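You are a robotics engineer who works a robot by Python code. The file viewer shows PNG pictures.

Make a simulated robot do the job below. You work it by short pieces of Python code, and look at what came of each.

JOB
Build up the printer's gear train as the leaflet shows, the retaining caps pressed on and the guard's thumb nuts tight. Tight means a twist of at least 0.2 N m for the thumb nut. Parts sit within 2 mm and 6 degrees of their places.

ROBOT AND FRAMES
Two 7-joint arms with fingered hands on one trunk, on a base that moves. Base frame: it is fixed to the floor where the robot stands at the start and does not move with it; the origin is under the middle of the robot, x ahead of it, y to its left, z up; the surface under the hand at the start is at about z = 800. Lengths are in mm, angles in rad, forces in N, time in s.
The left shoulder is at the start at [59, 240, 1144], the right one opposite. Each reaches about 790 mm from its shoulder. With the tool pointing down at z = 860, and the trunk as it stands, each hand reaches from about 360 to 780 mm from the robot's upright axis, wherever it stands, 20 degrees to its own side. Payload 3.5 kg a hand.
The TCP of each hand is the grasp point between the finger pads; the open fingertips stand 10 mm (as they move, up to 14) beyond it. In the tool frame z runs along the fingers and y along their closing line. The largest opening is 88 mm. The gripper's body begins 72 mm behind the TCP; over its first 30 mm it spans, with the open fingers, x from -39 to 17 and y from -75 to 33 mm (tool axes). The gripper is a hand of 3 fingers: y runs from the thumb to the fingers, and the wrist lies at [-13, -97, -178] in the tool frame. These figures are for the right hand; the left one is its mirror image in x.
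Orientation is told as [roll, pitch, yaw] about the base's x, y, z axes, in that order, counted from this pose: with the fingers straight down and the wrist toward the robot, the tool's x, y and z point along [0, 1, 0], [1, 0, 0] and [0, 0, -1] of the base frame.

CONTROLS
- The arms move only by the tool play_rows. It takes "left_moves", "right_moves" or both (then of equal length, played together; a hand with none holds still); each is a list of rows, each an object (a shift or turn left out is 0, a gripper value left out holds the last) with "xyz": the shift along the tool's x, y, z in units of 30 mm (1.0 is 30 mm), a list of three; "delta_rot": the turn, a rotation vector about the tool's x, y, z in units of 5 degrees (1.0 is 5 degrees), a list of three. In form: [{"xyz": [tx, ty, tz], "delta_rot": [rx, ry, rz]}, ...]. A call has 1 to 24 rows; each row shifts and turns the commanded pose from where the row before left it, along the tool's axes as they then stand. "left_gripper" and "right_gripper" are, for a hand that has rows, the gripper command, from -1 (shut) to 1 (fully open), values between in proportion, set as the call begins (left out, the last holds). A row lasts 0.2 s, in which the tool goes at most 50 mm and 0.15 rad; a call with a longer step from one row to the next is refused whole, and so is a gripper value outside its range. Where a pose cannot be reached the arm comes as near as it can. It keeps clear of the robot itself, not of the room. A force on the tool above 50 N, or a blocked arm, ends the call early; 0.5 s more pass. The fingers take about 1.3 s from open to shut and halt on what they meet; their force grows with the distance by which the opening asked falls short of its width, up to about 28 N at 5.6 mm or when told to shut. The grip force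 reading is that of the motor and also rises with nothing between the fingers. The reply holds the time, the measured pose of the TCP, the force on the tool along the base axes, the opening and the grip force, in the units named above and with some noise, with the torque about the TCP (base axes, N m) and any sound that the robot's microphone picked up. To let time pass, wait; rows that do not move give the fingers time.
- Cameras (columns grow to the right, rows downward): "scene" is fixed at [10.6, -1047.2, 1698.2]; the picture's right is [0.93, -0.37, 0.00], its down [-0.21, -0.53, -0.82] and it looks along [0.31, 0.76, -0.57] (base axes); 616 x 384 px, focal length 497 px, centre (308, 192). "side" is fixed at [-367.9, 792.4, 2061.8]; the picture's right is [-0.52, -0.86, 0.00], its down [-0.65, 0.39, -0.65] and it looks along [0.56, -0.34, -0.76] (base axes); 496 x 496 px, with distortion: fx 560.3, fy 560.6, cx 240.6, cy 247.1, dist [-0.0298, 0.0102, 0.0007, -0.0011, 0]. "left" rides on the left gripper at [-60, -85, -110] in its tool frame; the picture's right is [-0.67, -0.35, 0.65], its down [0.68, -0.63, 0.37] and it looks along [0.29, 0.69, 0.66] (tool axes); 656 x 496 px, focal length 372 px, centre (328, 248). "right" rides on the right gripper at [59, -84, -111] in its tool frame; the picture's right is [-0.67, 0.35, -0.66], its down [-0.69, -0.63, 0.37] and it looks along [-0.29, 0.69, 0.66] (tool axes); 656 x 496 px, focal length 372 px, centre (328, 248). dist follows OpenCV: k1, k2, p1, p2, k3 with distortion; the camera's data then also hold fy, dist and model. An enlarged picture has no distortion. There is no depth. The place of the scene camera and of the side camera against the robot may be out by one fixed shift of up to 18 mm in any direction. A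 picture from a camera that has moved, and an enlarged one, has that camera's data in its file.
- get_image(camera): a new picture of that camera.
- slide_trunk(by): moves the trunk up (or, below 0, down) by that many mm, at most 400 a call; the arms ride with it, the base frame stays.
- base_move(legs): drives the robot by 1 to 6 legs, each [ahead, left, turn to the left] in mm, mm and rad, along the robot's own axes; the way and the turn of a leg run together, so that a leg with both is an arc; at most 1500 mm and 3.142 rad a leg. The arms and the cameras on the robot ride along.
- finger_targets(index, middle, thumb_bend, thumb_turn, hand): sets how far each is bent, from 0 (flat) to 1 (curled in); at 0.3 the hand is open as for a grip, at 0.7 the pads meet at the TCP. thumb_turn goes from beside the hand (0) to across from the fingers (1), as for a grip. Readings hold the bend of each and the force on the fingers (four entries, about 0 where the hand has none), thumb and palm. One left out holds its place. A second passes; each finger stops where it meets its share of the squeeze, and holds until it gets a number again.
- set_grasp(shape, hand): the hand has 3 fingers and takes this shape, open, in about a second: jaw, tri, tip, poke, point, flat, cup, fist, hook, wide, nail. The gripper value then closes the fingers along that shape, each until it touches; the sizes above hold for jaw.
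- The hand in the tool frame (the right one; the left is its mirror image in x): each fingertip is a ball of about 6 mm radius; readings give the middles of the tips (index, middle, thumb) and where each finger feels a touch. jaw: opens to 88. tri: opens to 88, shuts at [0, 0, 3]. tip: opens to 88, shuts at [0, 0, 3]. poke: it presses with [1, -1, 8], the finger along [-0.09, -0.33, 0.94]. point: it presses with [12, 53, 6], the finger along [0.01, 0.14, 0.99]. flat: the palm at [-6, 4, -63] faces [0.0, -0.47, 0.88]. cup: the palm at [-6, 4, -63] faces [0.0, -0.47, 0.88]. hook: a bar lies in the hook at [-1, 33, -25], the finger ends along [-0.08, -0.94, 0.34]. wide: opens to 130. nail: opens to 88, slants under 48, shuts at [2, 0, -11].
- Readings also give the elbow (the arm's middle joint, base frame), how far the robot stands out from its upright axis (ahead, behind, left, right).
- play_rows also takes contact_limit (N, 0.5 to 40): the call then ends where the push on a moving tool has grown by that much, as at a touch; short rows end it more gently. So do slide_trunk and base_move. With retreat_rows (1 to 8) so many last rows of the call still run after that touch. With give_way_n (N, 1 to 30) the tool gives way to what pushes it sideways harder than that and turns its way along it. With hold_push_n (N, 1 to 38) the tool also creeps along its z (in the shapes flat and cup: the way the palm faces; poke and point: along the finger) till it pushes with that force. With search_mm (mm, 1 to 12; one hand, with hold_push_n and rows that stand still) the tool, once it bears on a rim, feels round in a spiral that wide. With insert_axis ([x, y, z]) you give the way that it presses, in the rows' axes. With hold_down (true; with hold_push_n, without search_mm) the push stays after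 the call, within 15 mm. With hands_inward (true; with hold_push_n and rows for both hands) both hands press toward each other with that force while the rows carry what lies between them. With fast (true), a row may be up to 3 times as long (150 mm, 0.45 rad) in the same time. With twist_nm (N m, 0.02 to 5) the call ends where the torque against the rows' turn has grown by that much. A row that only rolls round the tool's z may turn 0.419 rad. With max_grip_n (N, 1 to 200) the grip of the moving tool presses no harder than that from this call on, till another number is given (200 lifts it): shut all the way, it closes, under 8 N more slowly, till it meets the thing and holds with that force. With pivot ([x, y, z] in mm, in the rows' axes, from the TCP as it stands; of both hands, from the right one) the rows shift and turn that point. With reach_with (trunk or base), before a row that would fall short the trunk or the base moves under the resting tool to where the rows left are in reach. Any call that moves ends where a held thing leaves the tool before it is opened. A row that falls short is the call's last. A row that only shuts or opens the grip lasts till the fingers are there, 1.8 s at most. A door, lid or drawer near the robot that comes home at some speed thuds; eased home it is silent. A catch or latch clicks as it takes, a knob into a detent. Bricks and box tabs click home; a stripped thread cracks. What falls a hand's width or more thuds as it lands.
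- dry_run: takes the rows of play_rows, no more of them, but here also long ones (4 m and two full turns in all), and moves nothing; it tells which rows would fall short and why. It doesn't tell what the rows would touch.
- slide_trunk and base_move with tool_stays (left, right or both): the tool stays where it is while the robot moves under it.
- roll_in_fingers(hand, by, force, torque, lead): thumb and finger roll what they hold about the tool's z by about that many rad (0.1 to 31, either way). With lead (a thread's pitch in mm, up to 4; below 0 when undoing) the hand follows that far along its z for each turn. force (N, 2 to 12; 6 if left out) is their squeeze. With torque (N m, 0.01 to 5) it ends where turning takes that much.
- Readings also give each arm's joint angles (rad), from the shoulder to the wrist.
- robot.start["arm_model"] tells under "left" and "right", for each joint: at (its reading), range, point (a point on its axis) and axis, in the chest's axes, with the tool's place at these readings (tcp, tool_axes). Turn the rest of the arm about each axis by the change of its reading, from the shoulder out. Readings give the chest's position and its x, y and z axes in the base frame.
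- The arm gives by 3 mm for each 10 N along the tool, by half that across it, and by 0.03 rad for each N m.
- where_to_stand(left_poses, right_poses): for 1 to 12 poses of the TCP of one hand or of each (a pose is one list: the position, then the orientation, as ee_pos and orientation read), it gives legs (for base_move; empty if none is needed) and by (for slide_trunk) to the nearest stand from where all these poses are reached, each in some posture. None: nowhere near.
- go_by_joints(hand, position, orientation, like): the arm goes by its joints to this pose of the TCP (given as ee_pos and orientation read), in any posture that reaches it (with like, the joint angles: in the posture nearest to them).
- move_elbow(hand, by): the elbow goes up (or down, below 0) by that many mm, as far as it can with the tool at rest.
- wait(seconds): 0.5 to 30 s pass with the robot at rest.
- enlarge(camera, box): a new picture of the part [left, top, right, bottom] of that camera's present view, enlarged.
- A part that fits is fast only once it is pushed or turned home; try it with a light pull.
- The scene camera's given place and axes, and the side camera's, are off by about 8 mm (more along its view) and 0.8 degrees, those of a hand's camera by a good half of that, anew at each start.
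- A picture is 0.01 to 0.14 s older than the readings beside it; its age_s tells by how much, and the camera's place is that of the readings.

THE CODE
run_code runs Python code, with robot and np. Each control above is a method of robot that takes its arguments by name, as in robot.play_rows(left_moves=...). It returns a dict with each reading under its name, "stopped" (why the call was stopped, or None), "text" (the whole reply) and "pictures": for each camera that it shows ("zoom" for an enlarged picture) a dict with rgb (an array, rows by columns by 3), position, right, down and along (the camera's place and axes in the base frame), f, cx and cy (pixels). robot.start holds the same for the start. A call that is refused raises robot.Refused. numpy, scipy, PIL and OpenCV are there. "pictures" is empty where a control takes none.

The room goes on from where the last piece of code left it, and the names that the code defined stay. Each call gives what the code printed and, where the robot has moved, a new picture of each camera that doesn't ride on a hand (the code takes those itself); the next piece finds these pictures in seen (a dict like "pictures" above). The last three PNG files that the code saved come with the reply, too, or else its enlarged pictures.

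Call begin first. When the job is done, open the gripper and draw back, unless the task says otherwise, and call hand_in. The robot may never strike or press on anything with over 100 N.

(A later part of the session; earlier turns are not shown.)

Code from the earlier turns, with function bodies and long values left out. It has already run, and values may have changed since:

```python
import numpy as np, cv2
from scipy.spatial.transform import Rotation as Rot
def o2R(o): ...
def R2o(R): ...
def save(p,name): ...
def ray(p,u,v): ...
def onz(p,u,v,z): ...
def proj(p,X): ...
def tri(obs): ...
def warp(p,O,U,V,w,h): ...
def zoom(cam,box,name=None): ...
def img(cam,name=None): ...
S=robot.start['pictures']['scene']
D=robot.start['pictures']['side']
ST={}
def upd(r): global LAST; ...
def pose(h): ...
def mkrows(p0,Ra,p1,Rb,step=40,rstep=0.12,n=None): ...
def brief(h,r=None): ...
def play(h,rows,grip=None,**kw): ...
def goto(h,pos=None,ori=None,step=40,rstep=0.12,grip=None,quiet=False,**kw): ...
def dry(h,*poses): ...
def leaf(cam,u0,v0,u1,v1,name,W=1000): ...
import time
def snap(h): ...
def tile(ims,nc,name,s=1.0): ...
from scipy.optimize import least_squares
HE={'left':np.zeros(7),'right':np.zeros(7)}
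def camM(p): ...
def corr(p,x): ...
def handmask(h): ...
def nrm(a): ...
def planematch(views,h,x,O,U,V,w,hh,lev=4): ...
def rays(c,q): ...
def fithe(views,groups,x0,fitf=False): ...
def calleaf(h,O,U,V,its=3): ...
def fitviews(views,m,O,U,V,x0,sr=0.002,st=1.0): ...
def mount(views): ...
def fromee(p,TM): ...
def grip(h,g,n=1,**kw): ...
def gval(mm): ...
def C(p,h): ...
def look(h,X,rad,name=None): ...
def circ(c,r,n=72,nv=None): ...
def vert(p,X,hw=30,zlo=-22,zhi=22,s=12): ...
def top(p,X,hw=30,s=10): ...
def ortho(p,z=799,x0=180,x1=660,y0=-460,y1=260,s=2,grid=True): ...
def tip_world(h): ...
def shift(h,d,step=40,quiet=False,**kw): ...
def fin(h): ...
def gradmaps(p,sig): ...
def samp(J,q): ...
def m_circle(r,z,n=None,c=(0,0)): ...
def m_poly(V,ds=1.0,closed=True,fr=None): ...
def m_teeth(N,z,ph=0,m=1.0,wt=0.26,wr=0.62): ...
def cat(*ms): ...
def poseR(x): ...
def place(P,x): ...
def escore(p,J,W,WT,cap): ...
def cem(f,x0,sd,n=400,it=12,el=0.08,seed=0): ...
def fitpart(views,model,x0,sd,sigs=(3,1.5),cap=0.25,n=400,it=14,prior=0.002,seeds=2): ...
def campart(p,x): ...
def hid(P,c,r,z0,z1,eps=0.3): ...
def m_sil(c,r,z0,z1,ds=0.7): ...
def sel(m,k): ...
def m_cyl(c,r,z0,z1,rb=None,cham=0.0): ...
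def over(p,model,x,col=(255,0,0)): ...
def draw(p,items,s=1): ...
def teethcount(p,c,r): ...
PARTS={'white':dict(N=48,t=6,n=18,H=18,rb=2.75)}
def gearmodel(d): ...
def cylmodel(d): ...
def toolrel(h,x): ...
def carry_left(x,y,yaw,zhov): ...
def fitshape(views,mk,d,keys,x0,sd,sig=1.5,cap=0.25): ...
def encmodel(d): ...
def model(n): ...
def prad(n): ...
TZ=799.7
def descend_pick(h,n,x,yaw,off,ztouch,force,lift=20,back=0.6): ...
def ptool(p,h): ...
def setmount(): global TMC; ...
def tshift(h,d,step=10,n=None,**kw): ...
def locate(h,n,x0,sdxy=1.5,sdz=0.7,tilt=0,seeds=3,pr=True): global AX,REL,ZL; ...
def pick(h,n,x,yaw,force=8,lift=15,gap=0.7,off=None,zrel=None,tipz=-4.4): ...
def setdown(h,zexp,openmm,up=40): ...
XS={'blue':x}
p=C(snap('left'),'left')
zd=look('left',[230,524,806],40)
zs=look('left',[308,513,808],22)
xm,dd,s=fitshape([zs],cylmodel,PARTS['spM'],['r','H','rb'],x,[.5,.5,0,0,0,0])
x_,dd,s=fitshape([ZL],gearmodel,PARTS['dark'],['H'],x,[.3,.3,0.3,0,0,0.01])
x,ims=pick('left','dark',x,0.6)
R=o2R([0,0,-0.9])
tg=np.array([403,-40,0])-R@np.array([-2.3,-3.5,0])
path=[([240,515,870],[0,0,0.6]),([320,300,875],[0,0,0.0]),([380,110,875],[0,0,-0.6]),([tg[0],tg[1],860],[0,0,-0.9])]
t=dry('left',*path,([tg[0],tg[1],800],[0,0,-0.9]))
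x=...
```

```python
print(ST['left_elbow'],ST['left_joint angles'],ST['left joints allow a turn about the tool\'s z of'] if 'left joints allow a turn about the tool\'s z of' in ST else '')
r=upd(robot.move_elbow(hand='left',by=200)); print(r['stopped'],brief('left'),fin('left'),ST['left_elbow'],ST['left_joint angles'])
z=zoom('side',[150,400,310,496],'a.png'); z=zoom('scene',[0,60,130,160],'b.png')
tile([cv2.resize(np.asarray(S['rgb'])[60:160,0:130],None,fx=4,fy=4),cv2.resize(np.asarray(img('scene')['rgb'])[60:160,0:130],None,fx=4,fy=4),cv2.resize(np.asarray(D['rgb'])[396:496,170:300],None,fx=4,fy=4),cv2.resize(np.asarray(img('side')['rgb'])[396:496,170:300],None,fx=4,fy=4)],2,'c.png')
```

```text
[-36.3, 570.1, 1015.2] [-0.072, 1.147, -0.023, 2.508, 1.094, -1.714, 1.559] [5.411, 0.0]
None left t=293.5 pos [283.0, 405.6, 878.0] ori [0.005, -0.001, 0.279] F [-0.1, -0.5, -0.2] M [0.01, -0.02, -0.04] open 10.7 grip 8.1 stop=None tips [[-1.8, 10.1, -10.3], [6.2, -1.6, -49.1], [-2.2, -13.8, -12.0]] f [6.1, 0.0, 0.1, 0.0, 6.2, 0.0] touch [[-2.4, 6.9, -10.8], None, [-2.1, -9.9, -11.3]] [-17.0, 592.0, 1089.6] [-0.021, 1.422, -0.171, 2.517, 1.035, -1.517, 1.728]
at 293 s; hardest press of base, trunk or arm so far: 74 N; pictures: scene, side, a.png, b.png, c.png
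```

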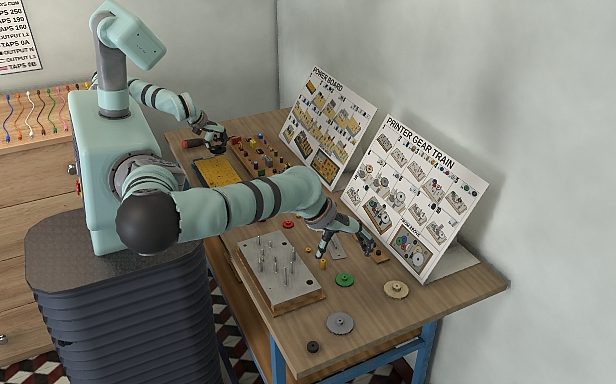

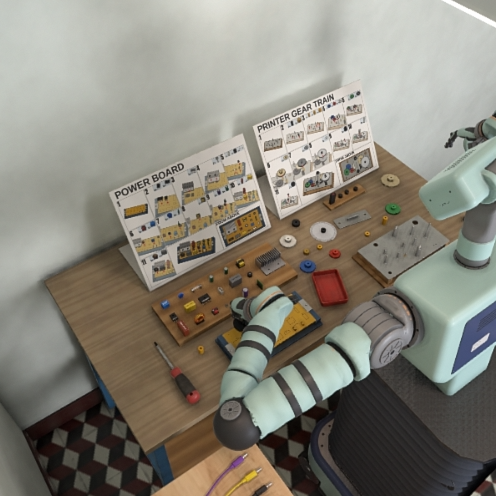

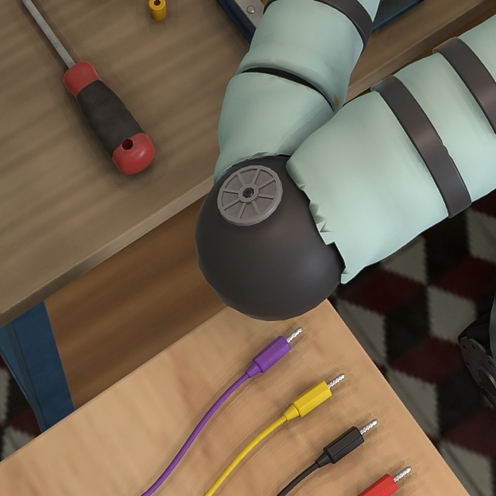

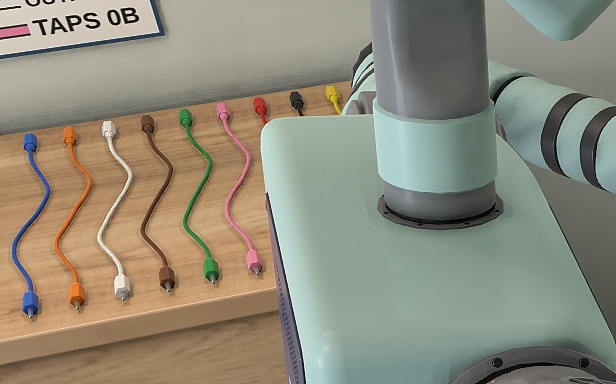

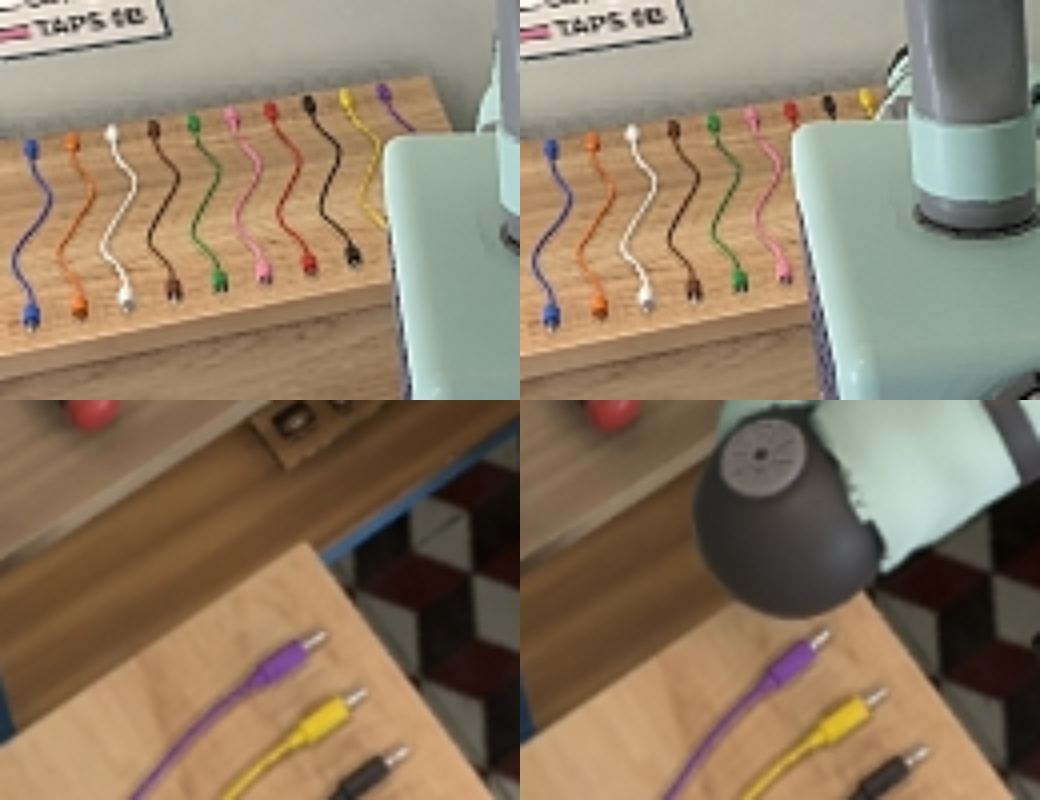

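```python
h6=r'''
def wristdist(h,pos,ori):
    R=o2R(ori) if np.size(ori)==3 else ori; s=1 if h=='left' else -1
    w=np.asarray(pos,float)+R@np.array([13*s,-97,-178.])
    sh=np.array(ST['chest position'])+np.array(ST['chest axes']).T@np.array([43,238*s,2.])
    return np.linalg.norm(w-sh)
def elbow_ok(h):
    e=np.array(ST[h+'_elbow'])
    if h=='left' and e[1]>430 and e[0]<150: return e[2]>1080
    return e[2]>1030
def sgo(h,pos,ori=None,step=30,rstep=0.09,chunk=2,quiet=True,**kw):
    "like goto, in short pieces, watching the elbow"
    p0,Ra=pose(h); Rb=Ra if ori is None else (o2R(ori) if np.size(ori)==3 else ori)
    rows=mkrows(p0,Ra,np.asarray(pos,float),Rb,step,rstep)
    for i in range(0,len(rows),chunk):
        r=play(h,rows[i:i+chunk],**kw)
        if r['stopped']: print('STOP',brief(h),ST[h+'_elbow']); return False
        if not elbow_ok(h):
            upd(robot.move_elbow(hand=h,by=120)); print('elbow raised',ST[h+'_elbow'])
            if not elbow_ok(h): print('ELBOW LOW'); return False
    if not quiet: print(brief(h),'elbow',ST[h+'_elbow'],'j',ST[h+'_joint angles'])
    return True
'''
open('h6.py','w').write(h6); exec(h6)
path=[([390,420,915],[0,0,0.3]),([440,300,915],[0,0,0.0]),([440,110,905],[0,0,-0.5]),([tg[0],tg[1],865],[0,0,-0.9])]
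print(wristdist('left',*pose('left')),[wristdist('left',*P).round() for P in path])
sgo('left',[310,410,915],[0,0,0.3],chunk=1,step=15,quiet=False)
sgo('left',*path[0],chunk=1,step=20,quiet=False); print(fin('left'))
```

```text
234.45425006609378 [np.float64(326.0), np.float64(356.0), np.float64(395.0), np.float64(454.0)]
left t=296.4 pos [309.0, 410.8, 915.2] ori [-0.002, 0.007, 0.296] F [-0.8, 0.3, -0.1] M [0.03, -0.03, 0.01] open 10.7 grip 8.0 stop=None elbow [11.0, 597.0, 1113.7] j [0.134, 1.487, -0.15, 2.463, 1.241, -1.557, 1.724]
elbow raised [79.0, 586.3, 1189.1]
left t=301.6 pos [391.6, 421.3, 916.7] ori [0.0, 0.0, 0.306] F [0.1, 0.2, -0.1] M [-0.04, 0.0, 0.03] open 10.7 grip 7.9 stop=None elbow [84.4, 579.6, 1186.4] j [1.073, 1.616, -1.162, 2.218, 1.182, -1.248, 1.751]
tips [[-3.5, 9.7, -10.0], [6.2, -1.6, -49.1], [-2.2, -13.8, -12.0]] f [6.0, 0.0, 0.0, 0.0, 6.0, 0.0] touch [[-1.4, 6.3, -10.5], None, [-2.3, -9.3, -11.4]]
at 302 s; hardest press of base, trunk or arm so far: 74 N; pictures: scene, side
```

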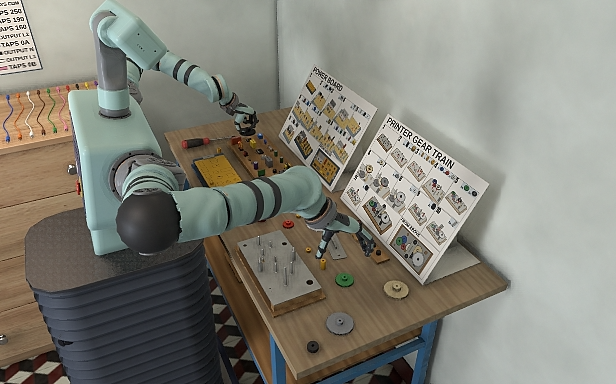

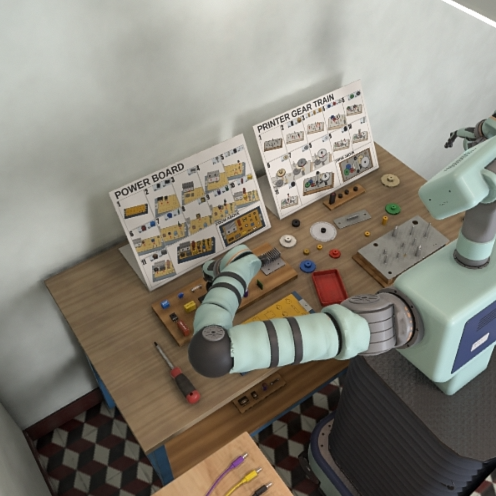

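```python
def held(h,n,rel,tilt=0.05,seeds=4):
    p,R=pose(h); x0=np.r_[p+R@np.array(rel,float),0,0,0]
    return locate(h,n,x0,1.5,1,tilt,seeds=seeds)
ok=True
for P in path[1:]:
    ok=ok and sgo('left',*P,chunk=3,quiet=False); print(fin('left'))
if ok:
    x,a=held('left','dark',[-2.3,-3.5,2.6])
    setdown('left',802.3,31)
    x,b=locate('left','dark',[403,-40,800,0,0,0],2,seeds=5); XS['dark']=x
    tile([a,b],2,'a.png')
```

```text
left t=303.7 pos [436.7, 300.0, 913.3] ori [0.002, -0.007, 0.002] F [0.1, -1.0, -0.5] M [0.01, 0.0, 0.01] open 10.7 grip 7.6 stop=None elbow [173.4, 541.0, 1139.5] j [1.206, 1.264, -1.187, 2.115, 1.197, -1.344, 1.627]
tips [[-3.5, 9.7, -10.0], [6.2, -1.6, -49.1], [-2.2, -13.8, -12.0]] f [6.0, 0.0, 0.1, 0.1, 6.1, 0.0] touch [[-2.3, 5.9, -11.0], None, [-2.4, -9.7, -12.0]]
left t=307.2 pos [442.3, 108.6, 905.7] ori [-0.003, -0.002, -0.502] F [-0.6, 0.4, -0.6] M [-0.05, 0.01, 0.02] open 10.7 grip 8.3 stop=None elbow [266.9, 438.5, 1106.3] j [1.363, 0.798, -1.25, 1.936, 1.229, -1.309, 1.346]
tips [[-2.4, 9.6, -10.8], [6.2, -1.6, -49.1], [-2.2, -13.8, -12.0]] f [6.1, 0.0, 0.0, 0.0, 6.1, 0.1] touch [[-2.4, 5.8, -11.2], None, [-2.0, -9.9, -12.5]]
left t=309.4 pos [406.5, -38.6, 865.0] ori [0.002, 0.006, -0.903] F [-0.6, -0.7, 0.6] M [0.02, 0.01, 0.01] open 10.7 grip 7.7 stop=None elbow [294.5, 326.8, 1067.5] j [1.395, 0.396, -1.314, 1.655, 1.208, -1.155, 1.002]
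tips [[-2.4, 9.6, -10.8], [6.2, -1.6, -49.1], [-2.2, -13.8, -12.0]] f [6.0, 0.0, 0.1, 0.1, 6.0, 0.1] touch [[-2.2, 5.9, -11.9], None, [-1.9, -10.0, -11.5]]
dark [404.18 -37.95 862.14   0.03   0.04   0.04] score 0.43 in tool [-2.76 -3.12  2.93] [0.013 0.044]
left t=312.8 pos [405.2, -40.1, 803.4] ori [-0.001, 0.004, -0.902] F [-0.4, 1.0, 0.8] M [-0.05, 0.0, -0.01] open 10.7 grip 7.8 stop=stopped in row 7 (
dark [404.05 -41.09 800.33   0.     0.     0.01] score 0.67 in tool [-2.31 -1.6  41.36] [-0.002 -0.004]
at 316 s; hardest press of base, trunk or arm so far: 74 N; pictures: scene, side, a.png
```

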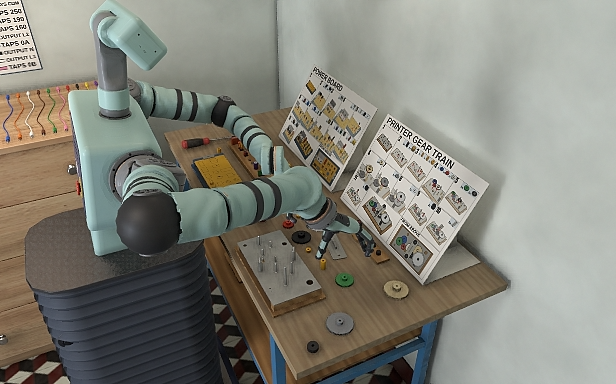

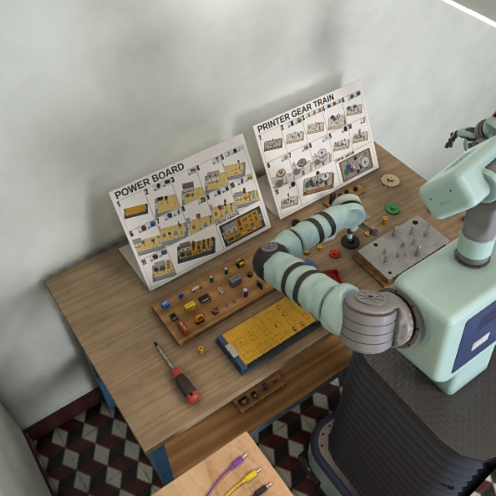

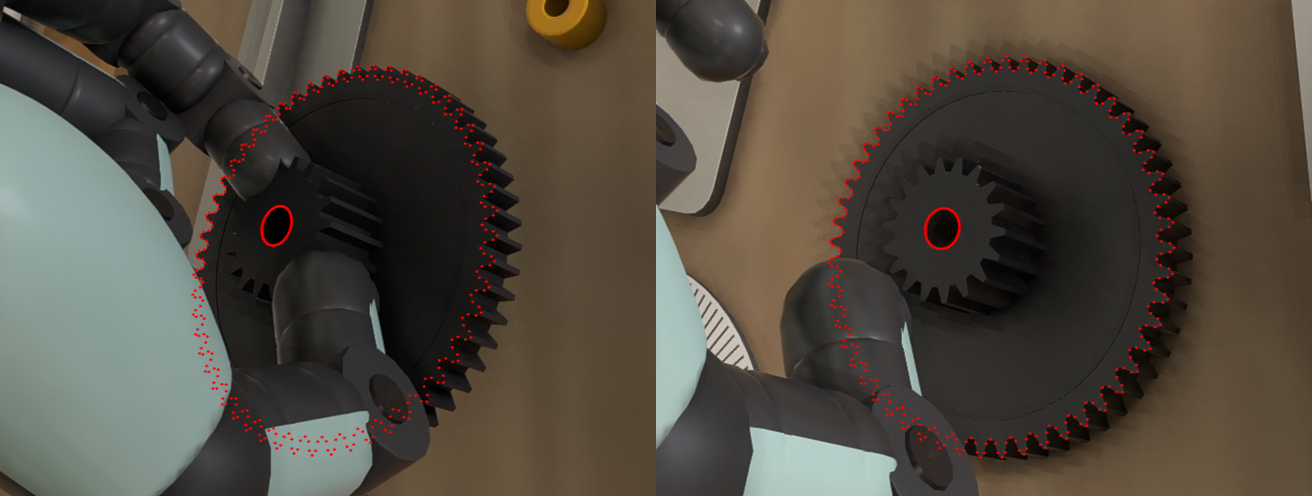

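```python
PARTS['spM']['r']=PARTS['spS']['r']=6.85; PARTS['spM']['rb']=PARTS['spS']['rb']=2.75
ok=sgo('left',[410,-20,915],None,chunk=4) and sgo('left',[440,110,915],[0,0,-0.5],chunk=3) and sgo('left',[440,300,920],[0,0,0],chunk=3,quiet=False)
r=upd(robot.move_elbow(hand='left',by=150)); print(ST['left_elbow'])
ok=ok and sgo('left',[400,480,915],[0,0,0.15],chunk=1,quiet=False)
r=upd(robot.move_elbow(hand='left',by=100)); print(ST['left_elbow'])
grip('left',gval(26),2)
ok=ok and sgo('left',[312,516,895],[0,0,0.2],chunk=1,step=20,quiet=False) and sgo('left',[309,517,850],[0,0,0.2],chunk=1,step=20,quiet=False)
if ok:
    x,a=locate('left','spM',xm,2); save(a,'a.png')
```

```text
left t=322.4 pos [439.2, 300.8, 918.8] ori [0.001, 0.001, -0.001] F [0.2, 0.1, -0.1] M [-0.02, -0.01, 0.0] open 30.2 grip 0.0 stop=None elbow [173.5, 544.9, 1144.3] j [1.23, 1.276, -1.183, 2.115, 1.239, -1.351, 1.609]
[206.6, 479.4, 1292.2]
left t=329.3 pos [398.2, 478.4, 914.7] ori [0.004, 0.007, 0.154] F [0.3, 0.3, 0.4] M [0.0, 0.01, 0.01] open 30.2 grip 0.2 stop=None elbow [73.5, 574.6, 1249.6] j [1.873, 1.703, -2.164, 2.056, 1.103, -0.705, 1.398]
[87.3, 560.3, 1275.4]
left t=335.0 pos [310.7, 517.4, 892.9] ori [0.004, -0.005, 0.199] F [0.6, -0.6, -0.3] M [-0.01, -0.01, -0.01] open 25.8 grip 0.0 stop=None elbow [-14.9, 585.8, 1237.5] j [1.941, 1.993, -2.384, 2.204, 0.867, -0.648, 1.384]
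left t=336.7 pos [308.7, 516.5, 851.9] ori [-0.005, 0.003, 0.198] F [-0.8, 0.3, 0.9] M [0.0, -0.02, 0.03] open 25.8 grip 0.0 stop=None elbow [23.7, 584.8, 1235.4] j [1.822, 1.862, -2.436, 2.154, 0.515, -0.553, 1.728]
spM [306.64 516.3  799.19   0.     0.     0.  ] score 0.78 in tool [-0.   -2.56 52.02] [-0.004  0.   ]
at 337 s; hardest press of base, trunk or arm so far: 74 N; pictures: scene, side, a.png
```

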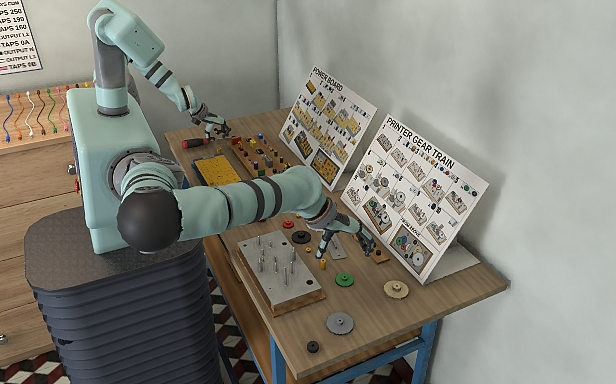

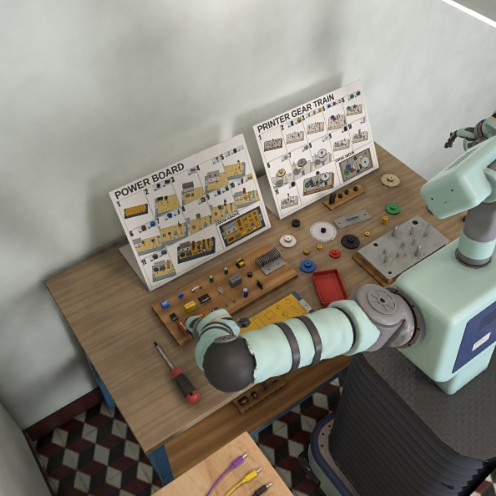

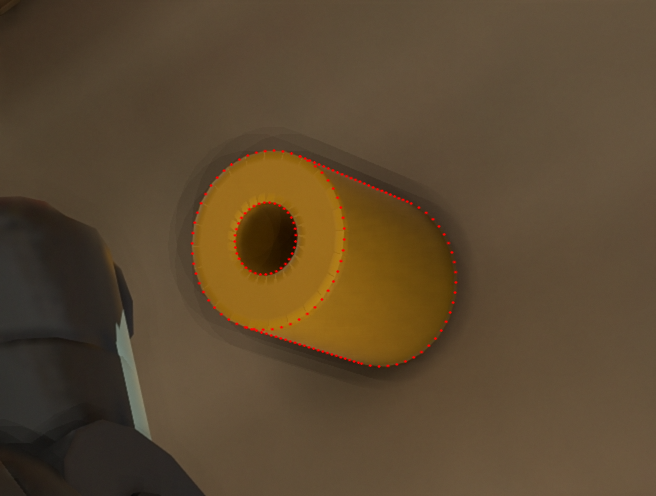

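```python
x,ims=pick('left','spM',x,0.2,force=6,zrel=0.0)
print(ST['left_elbow'])
if x is not None:
    R=o2R([0,0,-0.7]); tg=np.array([440,-5,0])
    tile(ims,2,'a.png')
```

```text
spM [306.67 516.61 799.18   0.     0.     0.  ] score 0.60 in tool [-2.8  -3.17 17.99] [0.002 0.004]
spM [307.45 515.39 799.43   0.     0.     0.  ] score 0.62 in tool [-1.68 -1.85  3.12] [0.004 0.004]
spM [306.72 517.18 800.73   0.     0.     0.  ] score 0.62 in tool [-2.54 -0.58  2.15] [0.002 0.003]
spM [305.93 516.18 799.07   0.     0.     0.  ] score 0.57 in tool [-1.59 -1.74 -1.02] [0.002 0.002]
spM [305.7  514.88 799.28   0.     0.     0.  ] score 0.60 in tool [-2.37 -1.63  1.34] [0.003 0.005]
spM [307.   515.57 799.01   0.     0.     0.  ] score 0.57 in tool [-2.21 -2.34 -1.07] [0.002 0.004]
left t=344.0 pos [307.2, 518.8, 798.5] ori [0.005, -0.005, 0.198] F [-0.3, 0.0, 0.5] M [-0.02, 0.03, 0.02] open 8.0 grip 5.7 stop=None tips [[-2.8, 6.9, -10.4], [7.2, -3.2, -48.2], [-2.0, -13.2, -11.6]] f [4.4, 0.1, 0.0, 0.1, 4.5, 0.0] touch [[-2.9, 4.0, -9.7], None, [-1.3, -8.4, -11.4]]
tips [[-2.8, 6.9, -10.4], [6.6, -2.3, -49.2], [-2.0, -13.2, -11.6]] f [4.5, 0.0, 0.0, 0.0, 4.4, 0.1] touch [[-3.3, 4.6, -9.6], None, [-2.0, -8.7, -11.4]]
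spM [305.62 517.22 812.97  -0.06   0.06   0.  ] score 0.58 in tool [-3.03 -2.57 -0.45] [0.047 0.074]
[49.9, 587.7, 1222.5]
at 345 s; hardest press of base, trunk or arm so far: 74 N; pictures: scene, side, a.png
```

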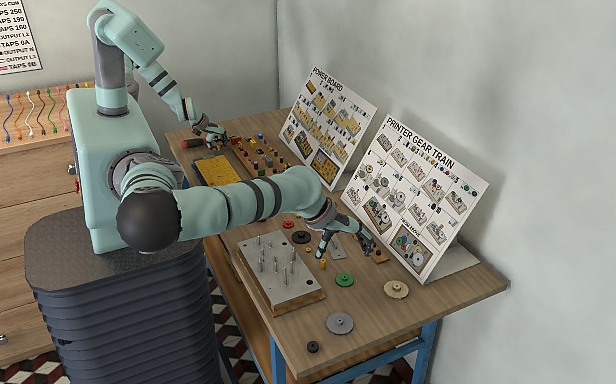

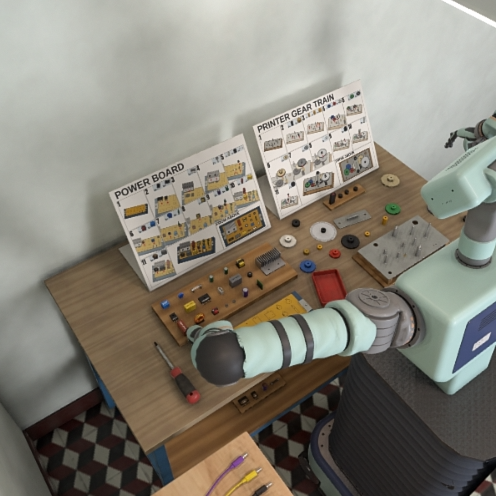

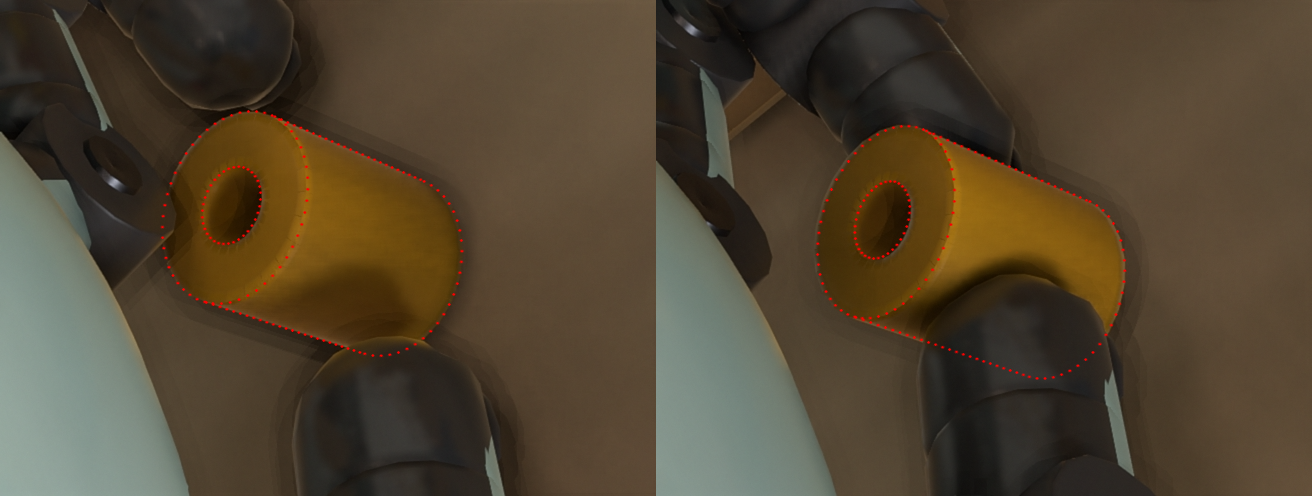

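```python
R=o2R([0,0,-0.3]); tg=np.array([380,74,0])-R@np.array([-2.8,-2.6,0])
ok=sgo('left',[312,516,895],[0,0,0.2],chunk=1,step=25) and sgo('left',[400,480,910],[0,0,0.15],chunk=1,step=25,quiet=False) and sgo('left',[440,300,910],[0,0,0],chunk=1,step=30,quiet=False)
print(fin('left'))
ok=ok and sgo('left',[430,120,890],[0,0,-0.3],chunk=3,quiet=False) and sgo('left',[tg[0],tg[1],845],[0,0,-0.3],chunk=2,quiet=False)
if ok:
    print(fin('left'))
    x,a=held('left','spM',[-3,-2.6,-0.5],0.1); save(a,'a.png')
```

```text
left t=350.7 pos [400.9, 479.6, 910.9] ori [0.003, 0.001, 0.158] F [-0.1, 0.5, 0.0] M [0.01, 0.02, 0.01] open 8.0 grip 5.8 stop=None elbow [79.7, 574.8, 1243.2] j [1.738, 1.702, -2.032, 2.044, 1.091, -0.716, 1.398]
left t=356.5 pos [440.0, 298.8, 909.2] ori [0.0, -0.004, -0.006] F [0.1, -0.9, 0.4] M [0.01, 0.0, 0.02] open 7.9 grip 5.9 stop=None elbow [196.9, 514.9, 1231.5] j [1.752, 1.264, -1.885, 2.1, 1.073, -1.005, 1.801]
tips [[-2.9, 8.1, -11.8], [6.6, -2.3, -49.2], [-1.8, -12.9, -12.3]] f [5.0, 0.0, 0.1, 0.0, 5.0, 0.1] touch [[-3.3, 3.7, -10.0], None, [-1.9, -8.1, -11.0]]
left t=359.9 pos [429.7, 120.0, 891.5] ori [0.0, 0.004, -0.296] F [-0.3, 0.2, -0.3] M [0.02, 0.03, -0.03] open 7.9 grip 6.4 stop=None elbow [281.7, 408.2, 1212.1] j [1.77, 0.794, -1.805, 1.986, 1.096, -1.089, 1.881]
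left t=361.5 pos [382.8, 77.8, 846.5] ori [0.001, -0.004, -0.305] F [-0.3, 0.5, 0.5] M [0.0, 0.0, 0.0] open 7.9 grip 6.4 stop=None elbow [302.6, 368.0, 1171.1] j [1.684, 0.621, -1.822, 2.021, 0.981, -1.264, 2.136]
tips [[-2.9, 8.1, -11.8], [6.6, -2.3, -49.2], [-1.8, -12.9, -12.3]] f [4.9, 0.0, 0.0, 0.0, 4.9, 0.0] touch [[-3.2, 3.9, -10.9], None, [-2.0, -8.0, -11.5]]
spM [379.89  74.66 846.53  -0.04   0.06   0.  ] score 0.57 in tool [-3.15 -2.8  -1.14] [0.056 0.048]
at 361 s; hardest press of base, trunk or arm so far: 74 N; pictures: scene, side, a.png
```

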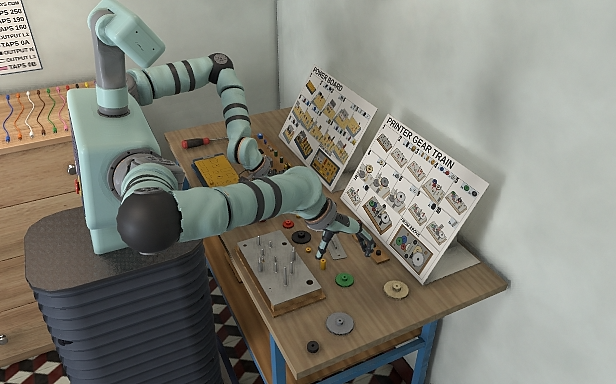

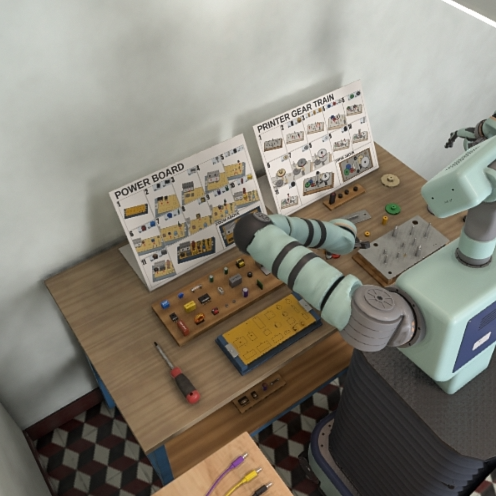

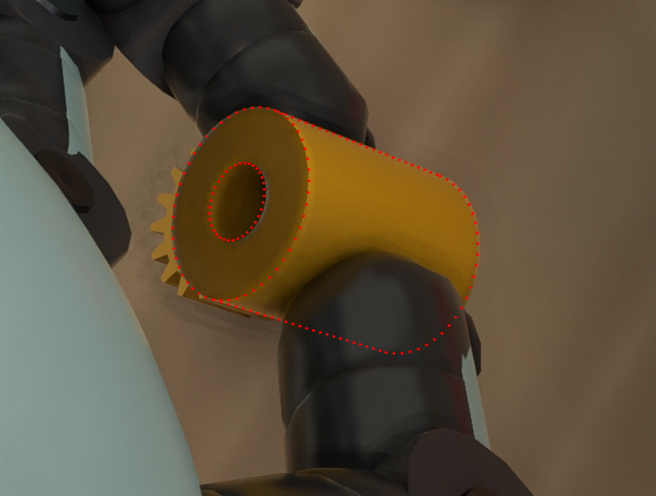

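```python
def setdown(h,zexp,openmm,up=40,tol=2.5):
    z=pose(h)[0][2]
    if z>zexp+7:
        r=tshift(h,[0,0,zexp+7-z],step=5,contact_limit=3)
        if r['stopped']: print('EARLY TOUCH',brief(h),fin(h)); return False
    r=tshift(h,[0,0,-14],step=1.5,contact_limit=2); print(brief(h)[:150])
    if not r['stopped'] or abs(pose(h)[0][2]-zexp)>tol: print('UNEXPECTED',fin(h)); return False
    grip(h,gval(openmm),3); tshift(h,[0,0,up],step=8); return True
tshift('left',[16,0,0])
if setdown('left',799.3,25):
    x,a=locate('left','spM',[396,75,799.7],2,0.3); XS['spM']=x; save(a,'a.png')
```

```text
left t=366.4 pos [399.0, 76.6, 798.0] ori [0.001, -0.004, -0.305] F [0.4, 0.1, 0.4] M [-0.02, 0.01, 0.05] open 7.2 grip 5.9 stop=stopped in row 8 (lef
spM [396.44  74.36 799.2    0.     0.     0.  ] score 0.76 in tool [-2.26 -2.29 38.8 ] [0.    0.004]
at 369 s; hardest press of base, trunk or arm so far: 74 N; pictures: scene, side, a.png
```

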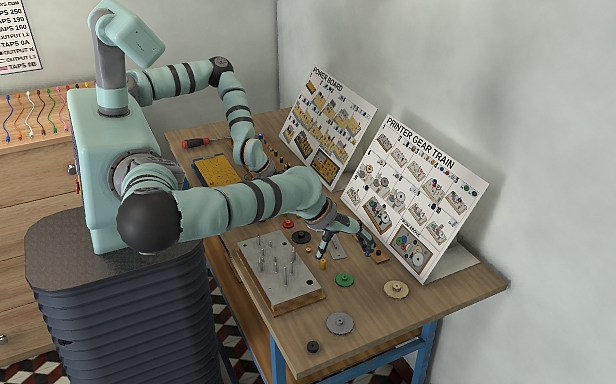

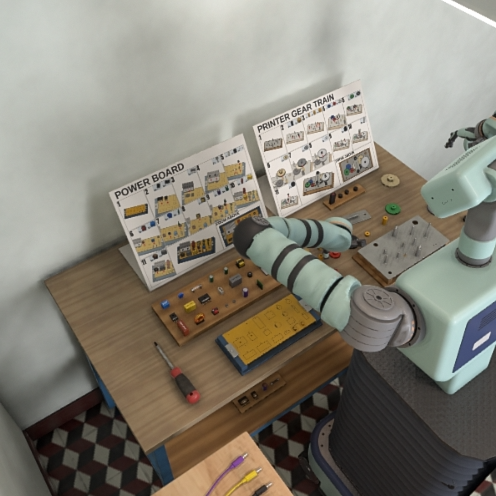

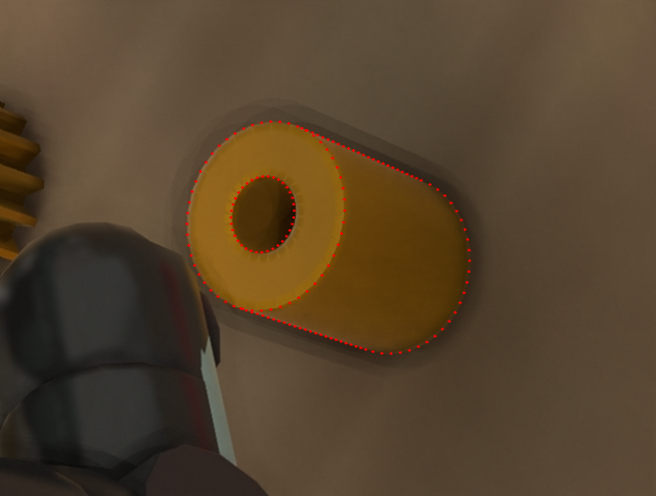

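```python
sgo('left',[420,110,950],[0,0,-0.4],chunk=3); sgo('left',[420,230,980],[0,0,-0.6],chunk=3,quiet=False)
r=upd(robot.base_move(legs=[[-55,-25,0]],contact_limit=15)); print(r['stopped'],r['robot x, y, heading'])
r=upd(robot.slide_trunk(by=50)); print(r['stopped'],ST['chest position'],ST['chest axes'][0]); print(brief('left'),brief('right'),ST['right_joint angles'],ST['right_elbow'])
for P in [([250,-235,835],[0,0,0]),([250,-150,870],[0,0,0]),([275,-50,850],[0,0,0.2]),([565,-92,835],[0,0,0]),([565,-190,815],[0,0,0]),([437,98,805],[0,0,0.4]),([501,119,805],[0,0,0.4]),([280,-403,805],[0,0,0]),([548,62,805],[0,0,0.3]),([550,-320,805],[0,0,0])]:
    print(P,wristdist('right',*P).round(),dry('right',P).split('\n')[0][:160])
```

```text
left t=372.8 pos [421.0, 232.1, 978.3] ori [-0.001, -0.002, -0.598] F [-0.3, 0.3, 0.3] M [0.0, -0.02, -0.01] open 25.8 grip 0.0 stop=None elbow [183.1, 513.8, 1261.8] j [1.878, 1.3, -1.808, 2.117, 1.468, -0.726, 0.932]
None [-100.1, 23.0, 0.069]
None [-106.7, 23.5, 1204.1] [0.9942, 0.0648, -0.0853]
left t=375.7 pos [367.0, 202.8, 1025.6] ori [0.0, 0.004, -0.6] F [-0.1, 0.2, 0.1] M [-0.01, -0.01, -0.02] open 25.8 grip 0.1 stop=None right t=375.7 pos [315.3, -391.7, 1067.1] ori [0.004, 0.013, -0.199] F [-0.6, 0.2, 0.7] M [-0.03, -0.02, -0.02] open 87.6 grip 0.1 stop=None [0.578, 2.169, -0.712, 2.204, -1.962, 0.794, -2.349] [-36.1, -472.9, 1358.8]
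([250, -235, 835], [0, 0, 0]) 279.0 right hand would fall short: row 4, 5 (row 4: joint 5 at its end (1 is at the shoulder); short by 54.0 mm and 0.035 rad; another posture of the arm reaches the 
([250, -150, 870], [0, 0, 0]) 258.0 right hand would fall short: row 4, 5, 6 (row 4: joint 4, 5 at its end (1 is at the shoulder); short by 29.0 mm and 0.017 rad; another posture of the arm reache
([275, -50, 850], [0, 0, 0.2]) 317.0 right hand would fall short: row 5, 6, 7 (row 5: joint 1, 2, 5 at its end (1 is at the shoulder); short by 40.0 mm and 0.052 rad; another posture of the arm rea
([565, -92, 835], [0, 0, 0]) 560.0 every row is in reach
([565, -190, 815], [0, 0, 0]) 557.0 every row is in reach
([437, 98, 805], [0, 0, 0.4]) 526.0 every row is in reach
([501, 119, 805], [0, 0, 0.4]) 586.0 every row is in reach
([280, -403, 805], [0, 0, 0]) 379.0 every row is in reach
([548, 62, 805], [0, 0, 0.3]) 600.0 every row is in reach
([550, -320, 805], [0, 0, 0]) 561.0 every row is in reach
at 376 s; hardest press of base, trunk or arm so far: 74 N; pictures: scene, side
```

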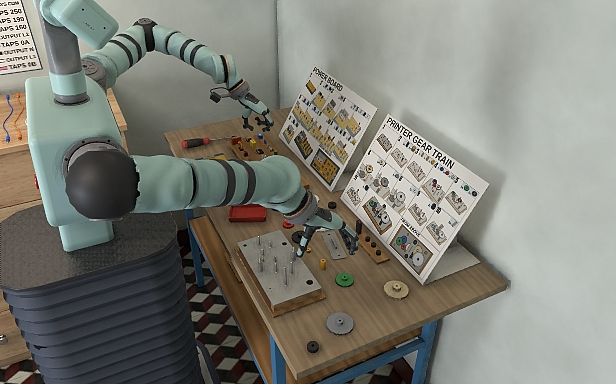

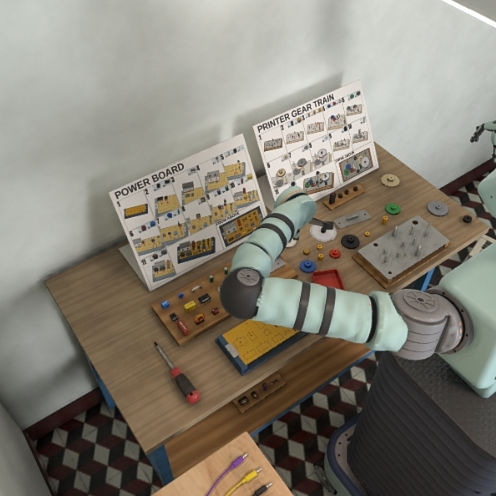

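```python
h7=r'''
AM=robot.start['arm_model']
def fk(h,q):
    m=AM[h]; R=np.eye(3); t=np.zeros(3); pts=[]
    for i in range(7):
        p=np.array(m['point'][i]); pts.append(R@p+t)
        Ri=Rot.from_rotvec(np.array(m['axis'][i])/np.linalg.norm(m['axis'][i])*(q[i]-m['at'][i])).as_matrix()
        t=R@(p-Ri@p)+t; R=R@Ri
    Cc=np.array(ST['chest axes']).T; c=np.array(ST['chest position'])
    return c+Cc@(R@np.array(m['tcp'])+t), Cc@R@np.array(m['tool_axes']).T, c+np.array(pts)@Cc.T
def ik(h,pos,ori,q0,ez=None):
    Rb=o2R(ori) if np.size(ori)==3 else ori; rg=np.array(AM[h]['range']); mid=rg.mean(1); hw=(rg[:,1]-rg[:,0])/2
    def res(q):
        p,R,P=fk(h,q); r=[(p-pos),Rot.from_matrix(R@Rb.T).as_rotvec()*300,((q-mid)/hw)**3*1.0]
        if ez is not None: r.append([(P[3,2]-ez)*0.02])
        return np.concatenate(r)
    s=least_squares(res,np.clip(q0,rg[:,0]+.01,rg[:,1]-.01),bounds=(rg[:,0],rg[:,1]),max_nfev=60)
    return s.x,np.linalg.norm(s.fun[:6]),fk(h,s.x)[2][3]
'''
open('h7.py','w').write(h7); exec(h7)
print(fk('right',ST['right_joint angles'])[0],ST['right_ee_pos'])
qa=np.array([1.2,1.3,-1.2,2.1,1.2,-1.3,1.6])
for P in [([380,-250,1050],[0,0,0]),([250,-235,835],[0,0,0]),([250,-150,870],[0,0,0]),([250,-150,870],[0,0,0.8]),([250,-150,870],[0,0,-0.8]),([275,-50,850],[0,0,0.2]),([565,-92,835],[0,0,0]),([437,98,805],[0,0,0.4]),([280,-403,805],[0,0,0])]:
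    q,e,el=ik('right',np.array(P[0],float),P[1],qa,1230); print(P,q.round(2),round(e,1),el.round())
```

```text
[ 314.36405754 -392.04737543 1071.54307101] [315.3, -391.7, 1067.1]
([380, -250, 1050], [0, 0, 0]) [ 0.98  1.52 -0.82  2.17  1.5  -1.43  1.49] 0.0 [  97. -482. 1230.]
([250, -235, 835], [0, 0, 0]) [ 1.28  1.35 -2.1   2.36  0.37 -1.25  2.42] 0.0 [ 143. -454. 1212.]
([250, -150, 870], [0, 0, 0]) [ 1.47  1.07 -2.08  2.44  0.73 -1.56  2.64] 0.0 [ 211. -387. 1218.]
([250, -150, 870], [0, 0, 0.8]) [ 1.32  1.36 -1.92  2.35  0.43 -0.67  1.44] 0.0 [ 147. -451. 1223.]
([250, -150, 870], [0, 0, -0.8]) [ 0.14  0.22 -0.53  2.27  0.81 -2.86  2.48] 0.1 [  -7. -262.  906.]
([275, -50, 850], [0, 0, 0.2]) [ 1.61  0.7  -2.11  2.21  0.78 -1.41  2.62] 0.0 [ 260. -281. 1219.]
([565, -92, 835], [0, 0, 0]) [ 1.62  0.41 -2.33  0.92  1.56 -0.45  1.47] 0.0 [ 268. -202. 1195.]
([437, 98, 805], [0, 0, 0.4]) [ 1.73  0.12 -2.33  1.17  1.05 -0.5   2.  ] 0.0 [ 252. -108. 1201.]
([280, -403, 805], [0, 0, 0]) [ 0.74  1.65 -1.59  1.96  0.07 -0.49  2.  ] 0.0 [  43. -503. 1218.]
at 376 s; hardest press of base, trunk or arm so far: 74 N; pictures: none, as the robot has not moved
```

```python
r=upd(robot.base_move(legs=[[-35,0,0]],contact_limit=15)); print(r['stopped'],r['robot x, y, heading'])
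q,e,el=ik('right',np.array([330,-380,1100.]),[0,0,0],qa,1290); print(q,e,el)
r=upd(robot.go_by_joints(hand='right',position=[330,-380,1100],orientation=[0,0,0],like=q.tolist())); print(brief('right'),ST['right_joint angles'],ST['right_elbow'])
```

```text
None [-141.1, 16.2, 0.062]
[ 0.15340124  1.86422315 -0.02104383  1.96612417  1.80421008 -1.10540794  0.90865672] 0.0006177186608433412 [ -32.81264556 -500.8074799  1289.15480787]
right t=381.4 pos [331.1, -380.1, 1099.4] ori [0.004, 0.001, -0.001] F [-0.2, 0.7, 0.6] M [0.0, 0.02, 0.01] open 87.6 grip 0.1 stop=None [0.024, 1.864, 0.119, 1.962, 1.817, -1.112, 0.904] [-34.1, -500.1, 1288.9]
at 381 s; hardest press of base, trunk or arm so far: 74 N; pictures: scene, side
```

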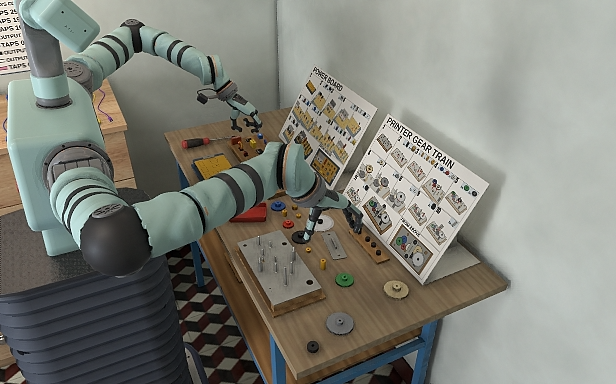

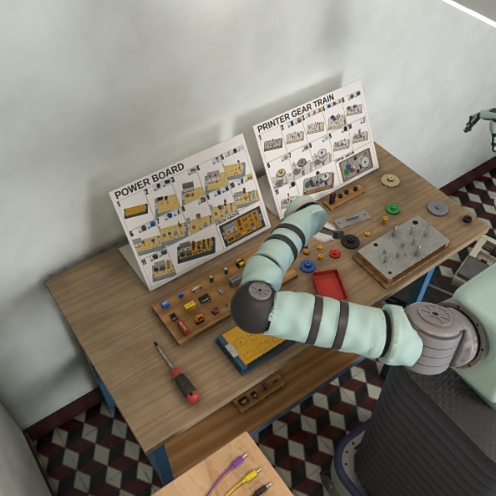

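```python
def fakecam(h,pos,ori):
    R=o2R(ori); T,M=TMC[h]; r,d,a=(R@M).T
    return dict(position=np.array(pos,float)+R@T,right=r,down=d,along=a,f=371.9,cx=328,cy=248)
HM={h:handmask(h) for h in('left','right')}
def visible(h,pos,ori,P):
    c=fakecam(h,pos,ori); q=proj(c,P); ok=((P-c['position'])@c['along']>30)&(q[:,0]>0)&(q[:,0]<655)&(q[:,1]>0)&(q[:,1]<495)
    return ok&(HM[h][np.clip(q[:,1],0,495).astype(int),np.clip(q[:,0],0,655).astype(int)]>0)
PC=np.array([[352,-15,826],[368,-265,826],[240,-273,826],[224,-23,826],[300,-150,826],[275,-50,860],[288,-220,880]],float)
def bestview(h,ori,P,xs,ys,zs):
    best=None
    for x in xs:
        for y in ys:
            for z in zs:
                if visible(h,[x,y,z],ori,P).all() and 275<wristdist(h,[x,y,z],ori)<540:
                    d=np.linalg.norm(fakecam(h,[x,y,z],ori)['position']-P,axis=1).max()
                    if best is None or d<best[0]: best=(d,[x,y,z])
    return best
VP=[]
for ori in ([0,0.3,0],[0,0.45,0.5],[0,0.1,0.0],[-0.3,0.3,-0.3],[0.3,0.3,0.8]):
    b=bestview('right',ori,PC,range(180,460,20),range(-420,-100,20),range(930,1120,20)); print(ori,b)
    if b: VP.append((b[1],ori)); print(dry('right',VP[-1]).split('\n')[0][:150])
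```

```text
[0, 0.3, 0] (np.float64(432.9455943728836), [240, -200, 1070])
every row is in reach
[0, 0.45, 0.5] (np.float64(346.2475878223929), [300, -220, 970])
every row is in reach
[0, 0.1, 0.0] None
[-0.3, 0.3, -0.3] (np.float64(434.31105031487436), [200, -140, 1030])
every row is in reach
[0.3, 0.3, 0.8] (np.float64(365.78307460002736), [360, -260, 930])
every row is in reach
at 381 s; hardest press of base, trunk or arm so far: 74 N; pictures: scene, side
```

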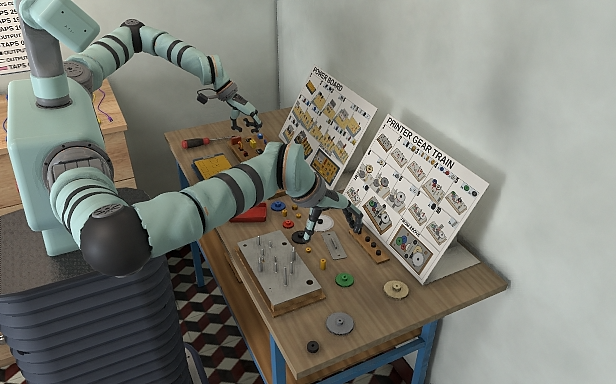

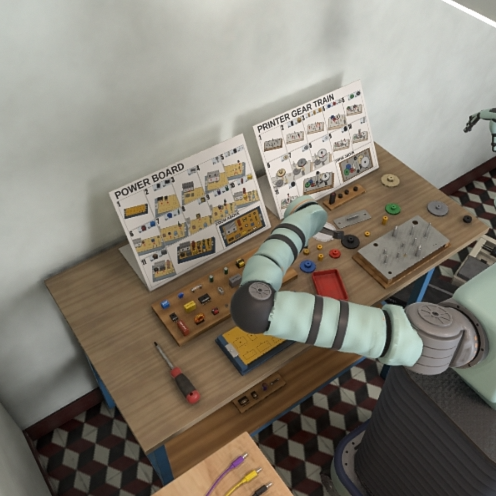

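```python
h8=r'''
def rawlook(h,box):
    return robot.enlarge(camera=h,box=[int(v) for v in box])['pictures']['zoom']
def mosaic(h,P,s=3,pad=8):
    "one sharp picture, s times enlarged, that holds the world points P"
    p=img(h); c=C(p,h) if h in HE else p; q=proj(c,P); H,W=p['rgb'].shape[:2]
    l,t=np.maximum(q.min(0)-pad,0).astype(int); r,b=np.minimum(q.max(0)+pad,[W,H]).astype(int)
    out=np.zeros(((b-t)*s,(r-l)*s,3),'uint8'); tw,th=W//s,H//s
    m=dict(p); m['f']=p['f']*s; m['cx']=(p['cx']-l)*s; m['cy']=(p['cy']-t)*s
    nx=int(np.ceil((r-l)/(tw-4)));ny=int(np.ceil((b-t)/(th-4)))
    for i in range(nx):
        for j in range(ny):
            x0=min(l+i*(tw-4)-2,W-tw); y0=min(t+j*(th-4)-2,H-th); x0=max(x0,0);y0=max(y0,0)
            z=rawlook(h,[x0,y0,x0+tw,y0+th]); k=z['f']/m['f']
            A=np.array([[k,0,(0.5-m['cx'])*k+z['cx']-0.5],[0,k,(0.5-m['cy'])*k+z['cy']-0.5]])
            w=cv2.warpAffine(np.asarray(z['rgb']).astype('uint8'),A,out.shape[1::-1],flags=cv2.INTER_CUBIC|cv2.WARP_INVERSE_MAP)
            mk=np.zeros(z['rgb'].shape[:2],'uint8'); mk[3:-3,3:-3]=1
            mk=cv2.warpAffine(mk,A,out.shape[1::-1],flags=cv2.INTER_NEAREST|cv2.WARP_INVERSE_MAP)>0
            out[mk]=w[mk]
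    m['rgb']=out
    return C(m,h) if h in HE else m
'''
open('h8.py','w').write(h8); exec(h8)
sgo('right',*VP[1],chunk=4,quiet=False)
p=img('right'); z=rawlook('right',[100,200,264,324]); print(z['f']/p['f'],z['cx'],z['cy'],(328-100)*4,(248-200)*4)
a=cv2.resize(np.asarray(z['rgb']).astype('float32').mean(2),(164,124),interpolation=cv2.INTER_AREA); b=np.asarray(p['rgb']).astype('float32').mean(2)[200:324,100:264]
print(cv2.phaseCorrelate(a,b,cv2.createHanningWindow((164,124),cv2.CV_32F)))
save(p,'a.png'); t0=time.time(); m1=mosaic('right',PC); print(time.time()-t0,m1['rgb'].shape); save(m1,'b.png')
```

```text
right t=384.4 pos [298.4, -220.8, 968.5] ori [-0.006, 0.451, 0.498] F [-0.3, 0.4, -0.2] M [0.04, -0.03, 0.03] open 87.6 grip 0.1 stop=None elbow [110.7, -388.0, 1334.1] j [-1.114, 2.552, 0.894, 1.834, 2.091, -0.874, 0.593]
4.0 912.0 192.0 912 192
((-0.08301895046200514, 0.5962141119012401), 0.7640095728556315)
13.474068403244019 (1191, 996, 3)
at 384 s; hardest press of base, trunk or arm so far: 74 N; pictures: scene, side, a.png, b.png
```

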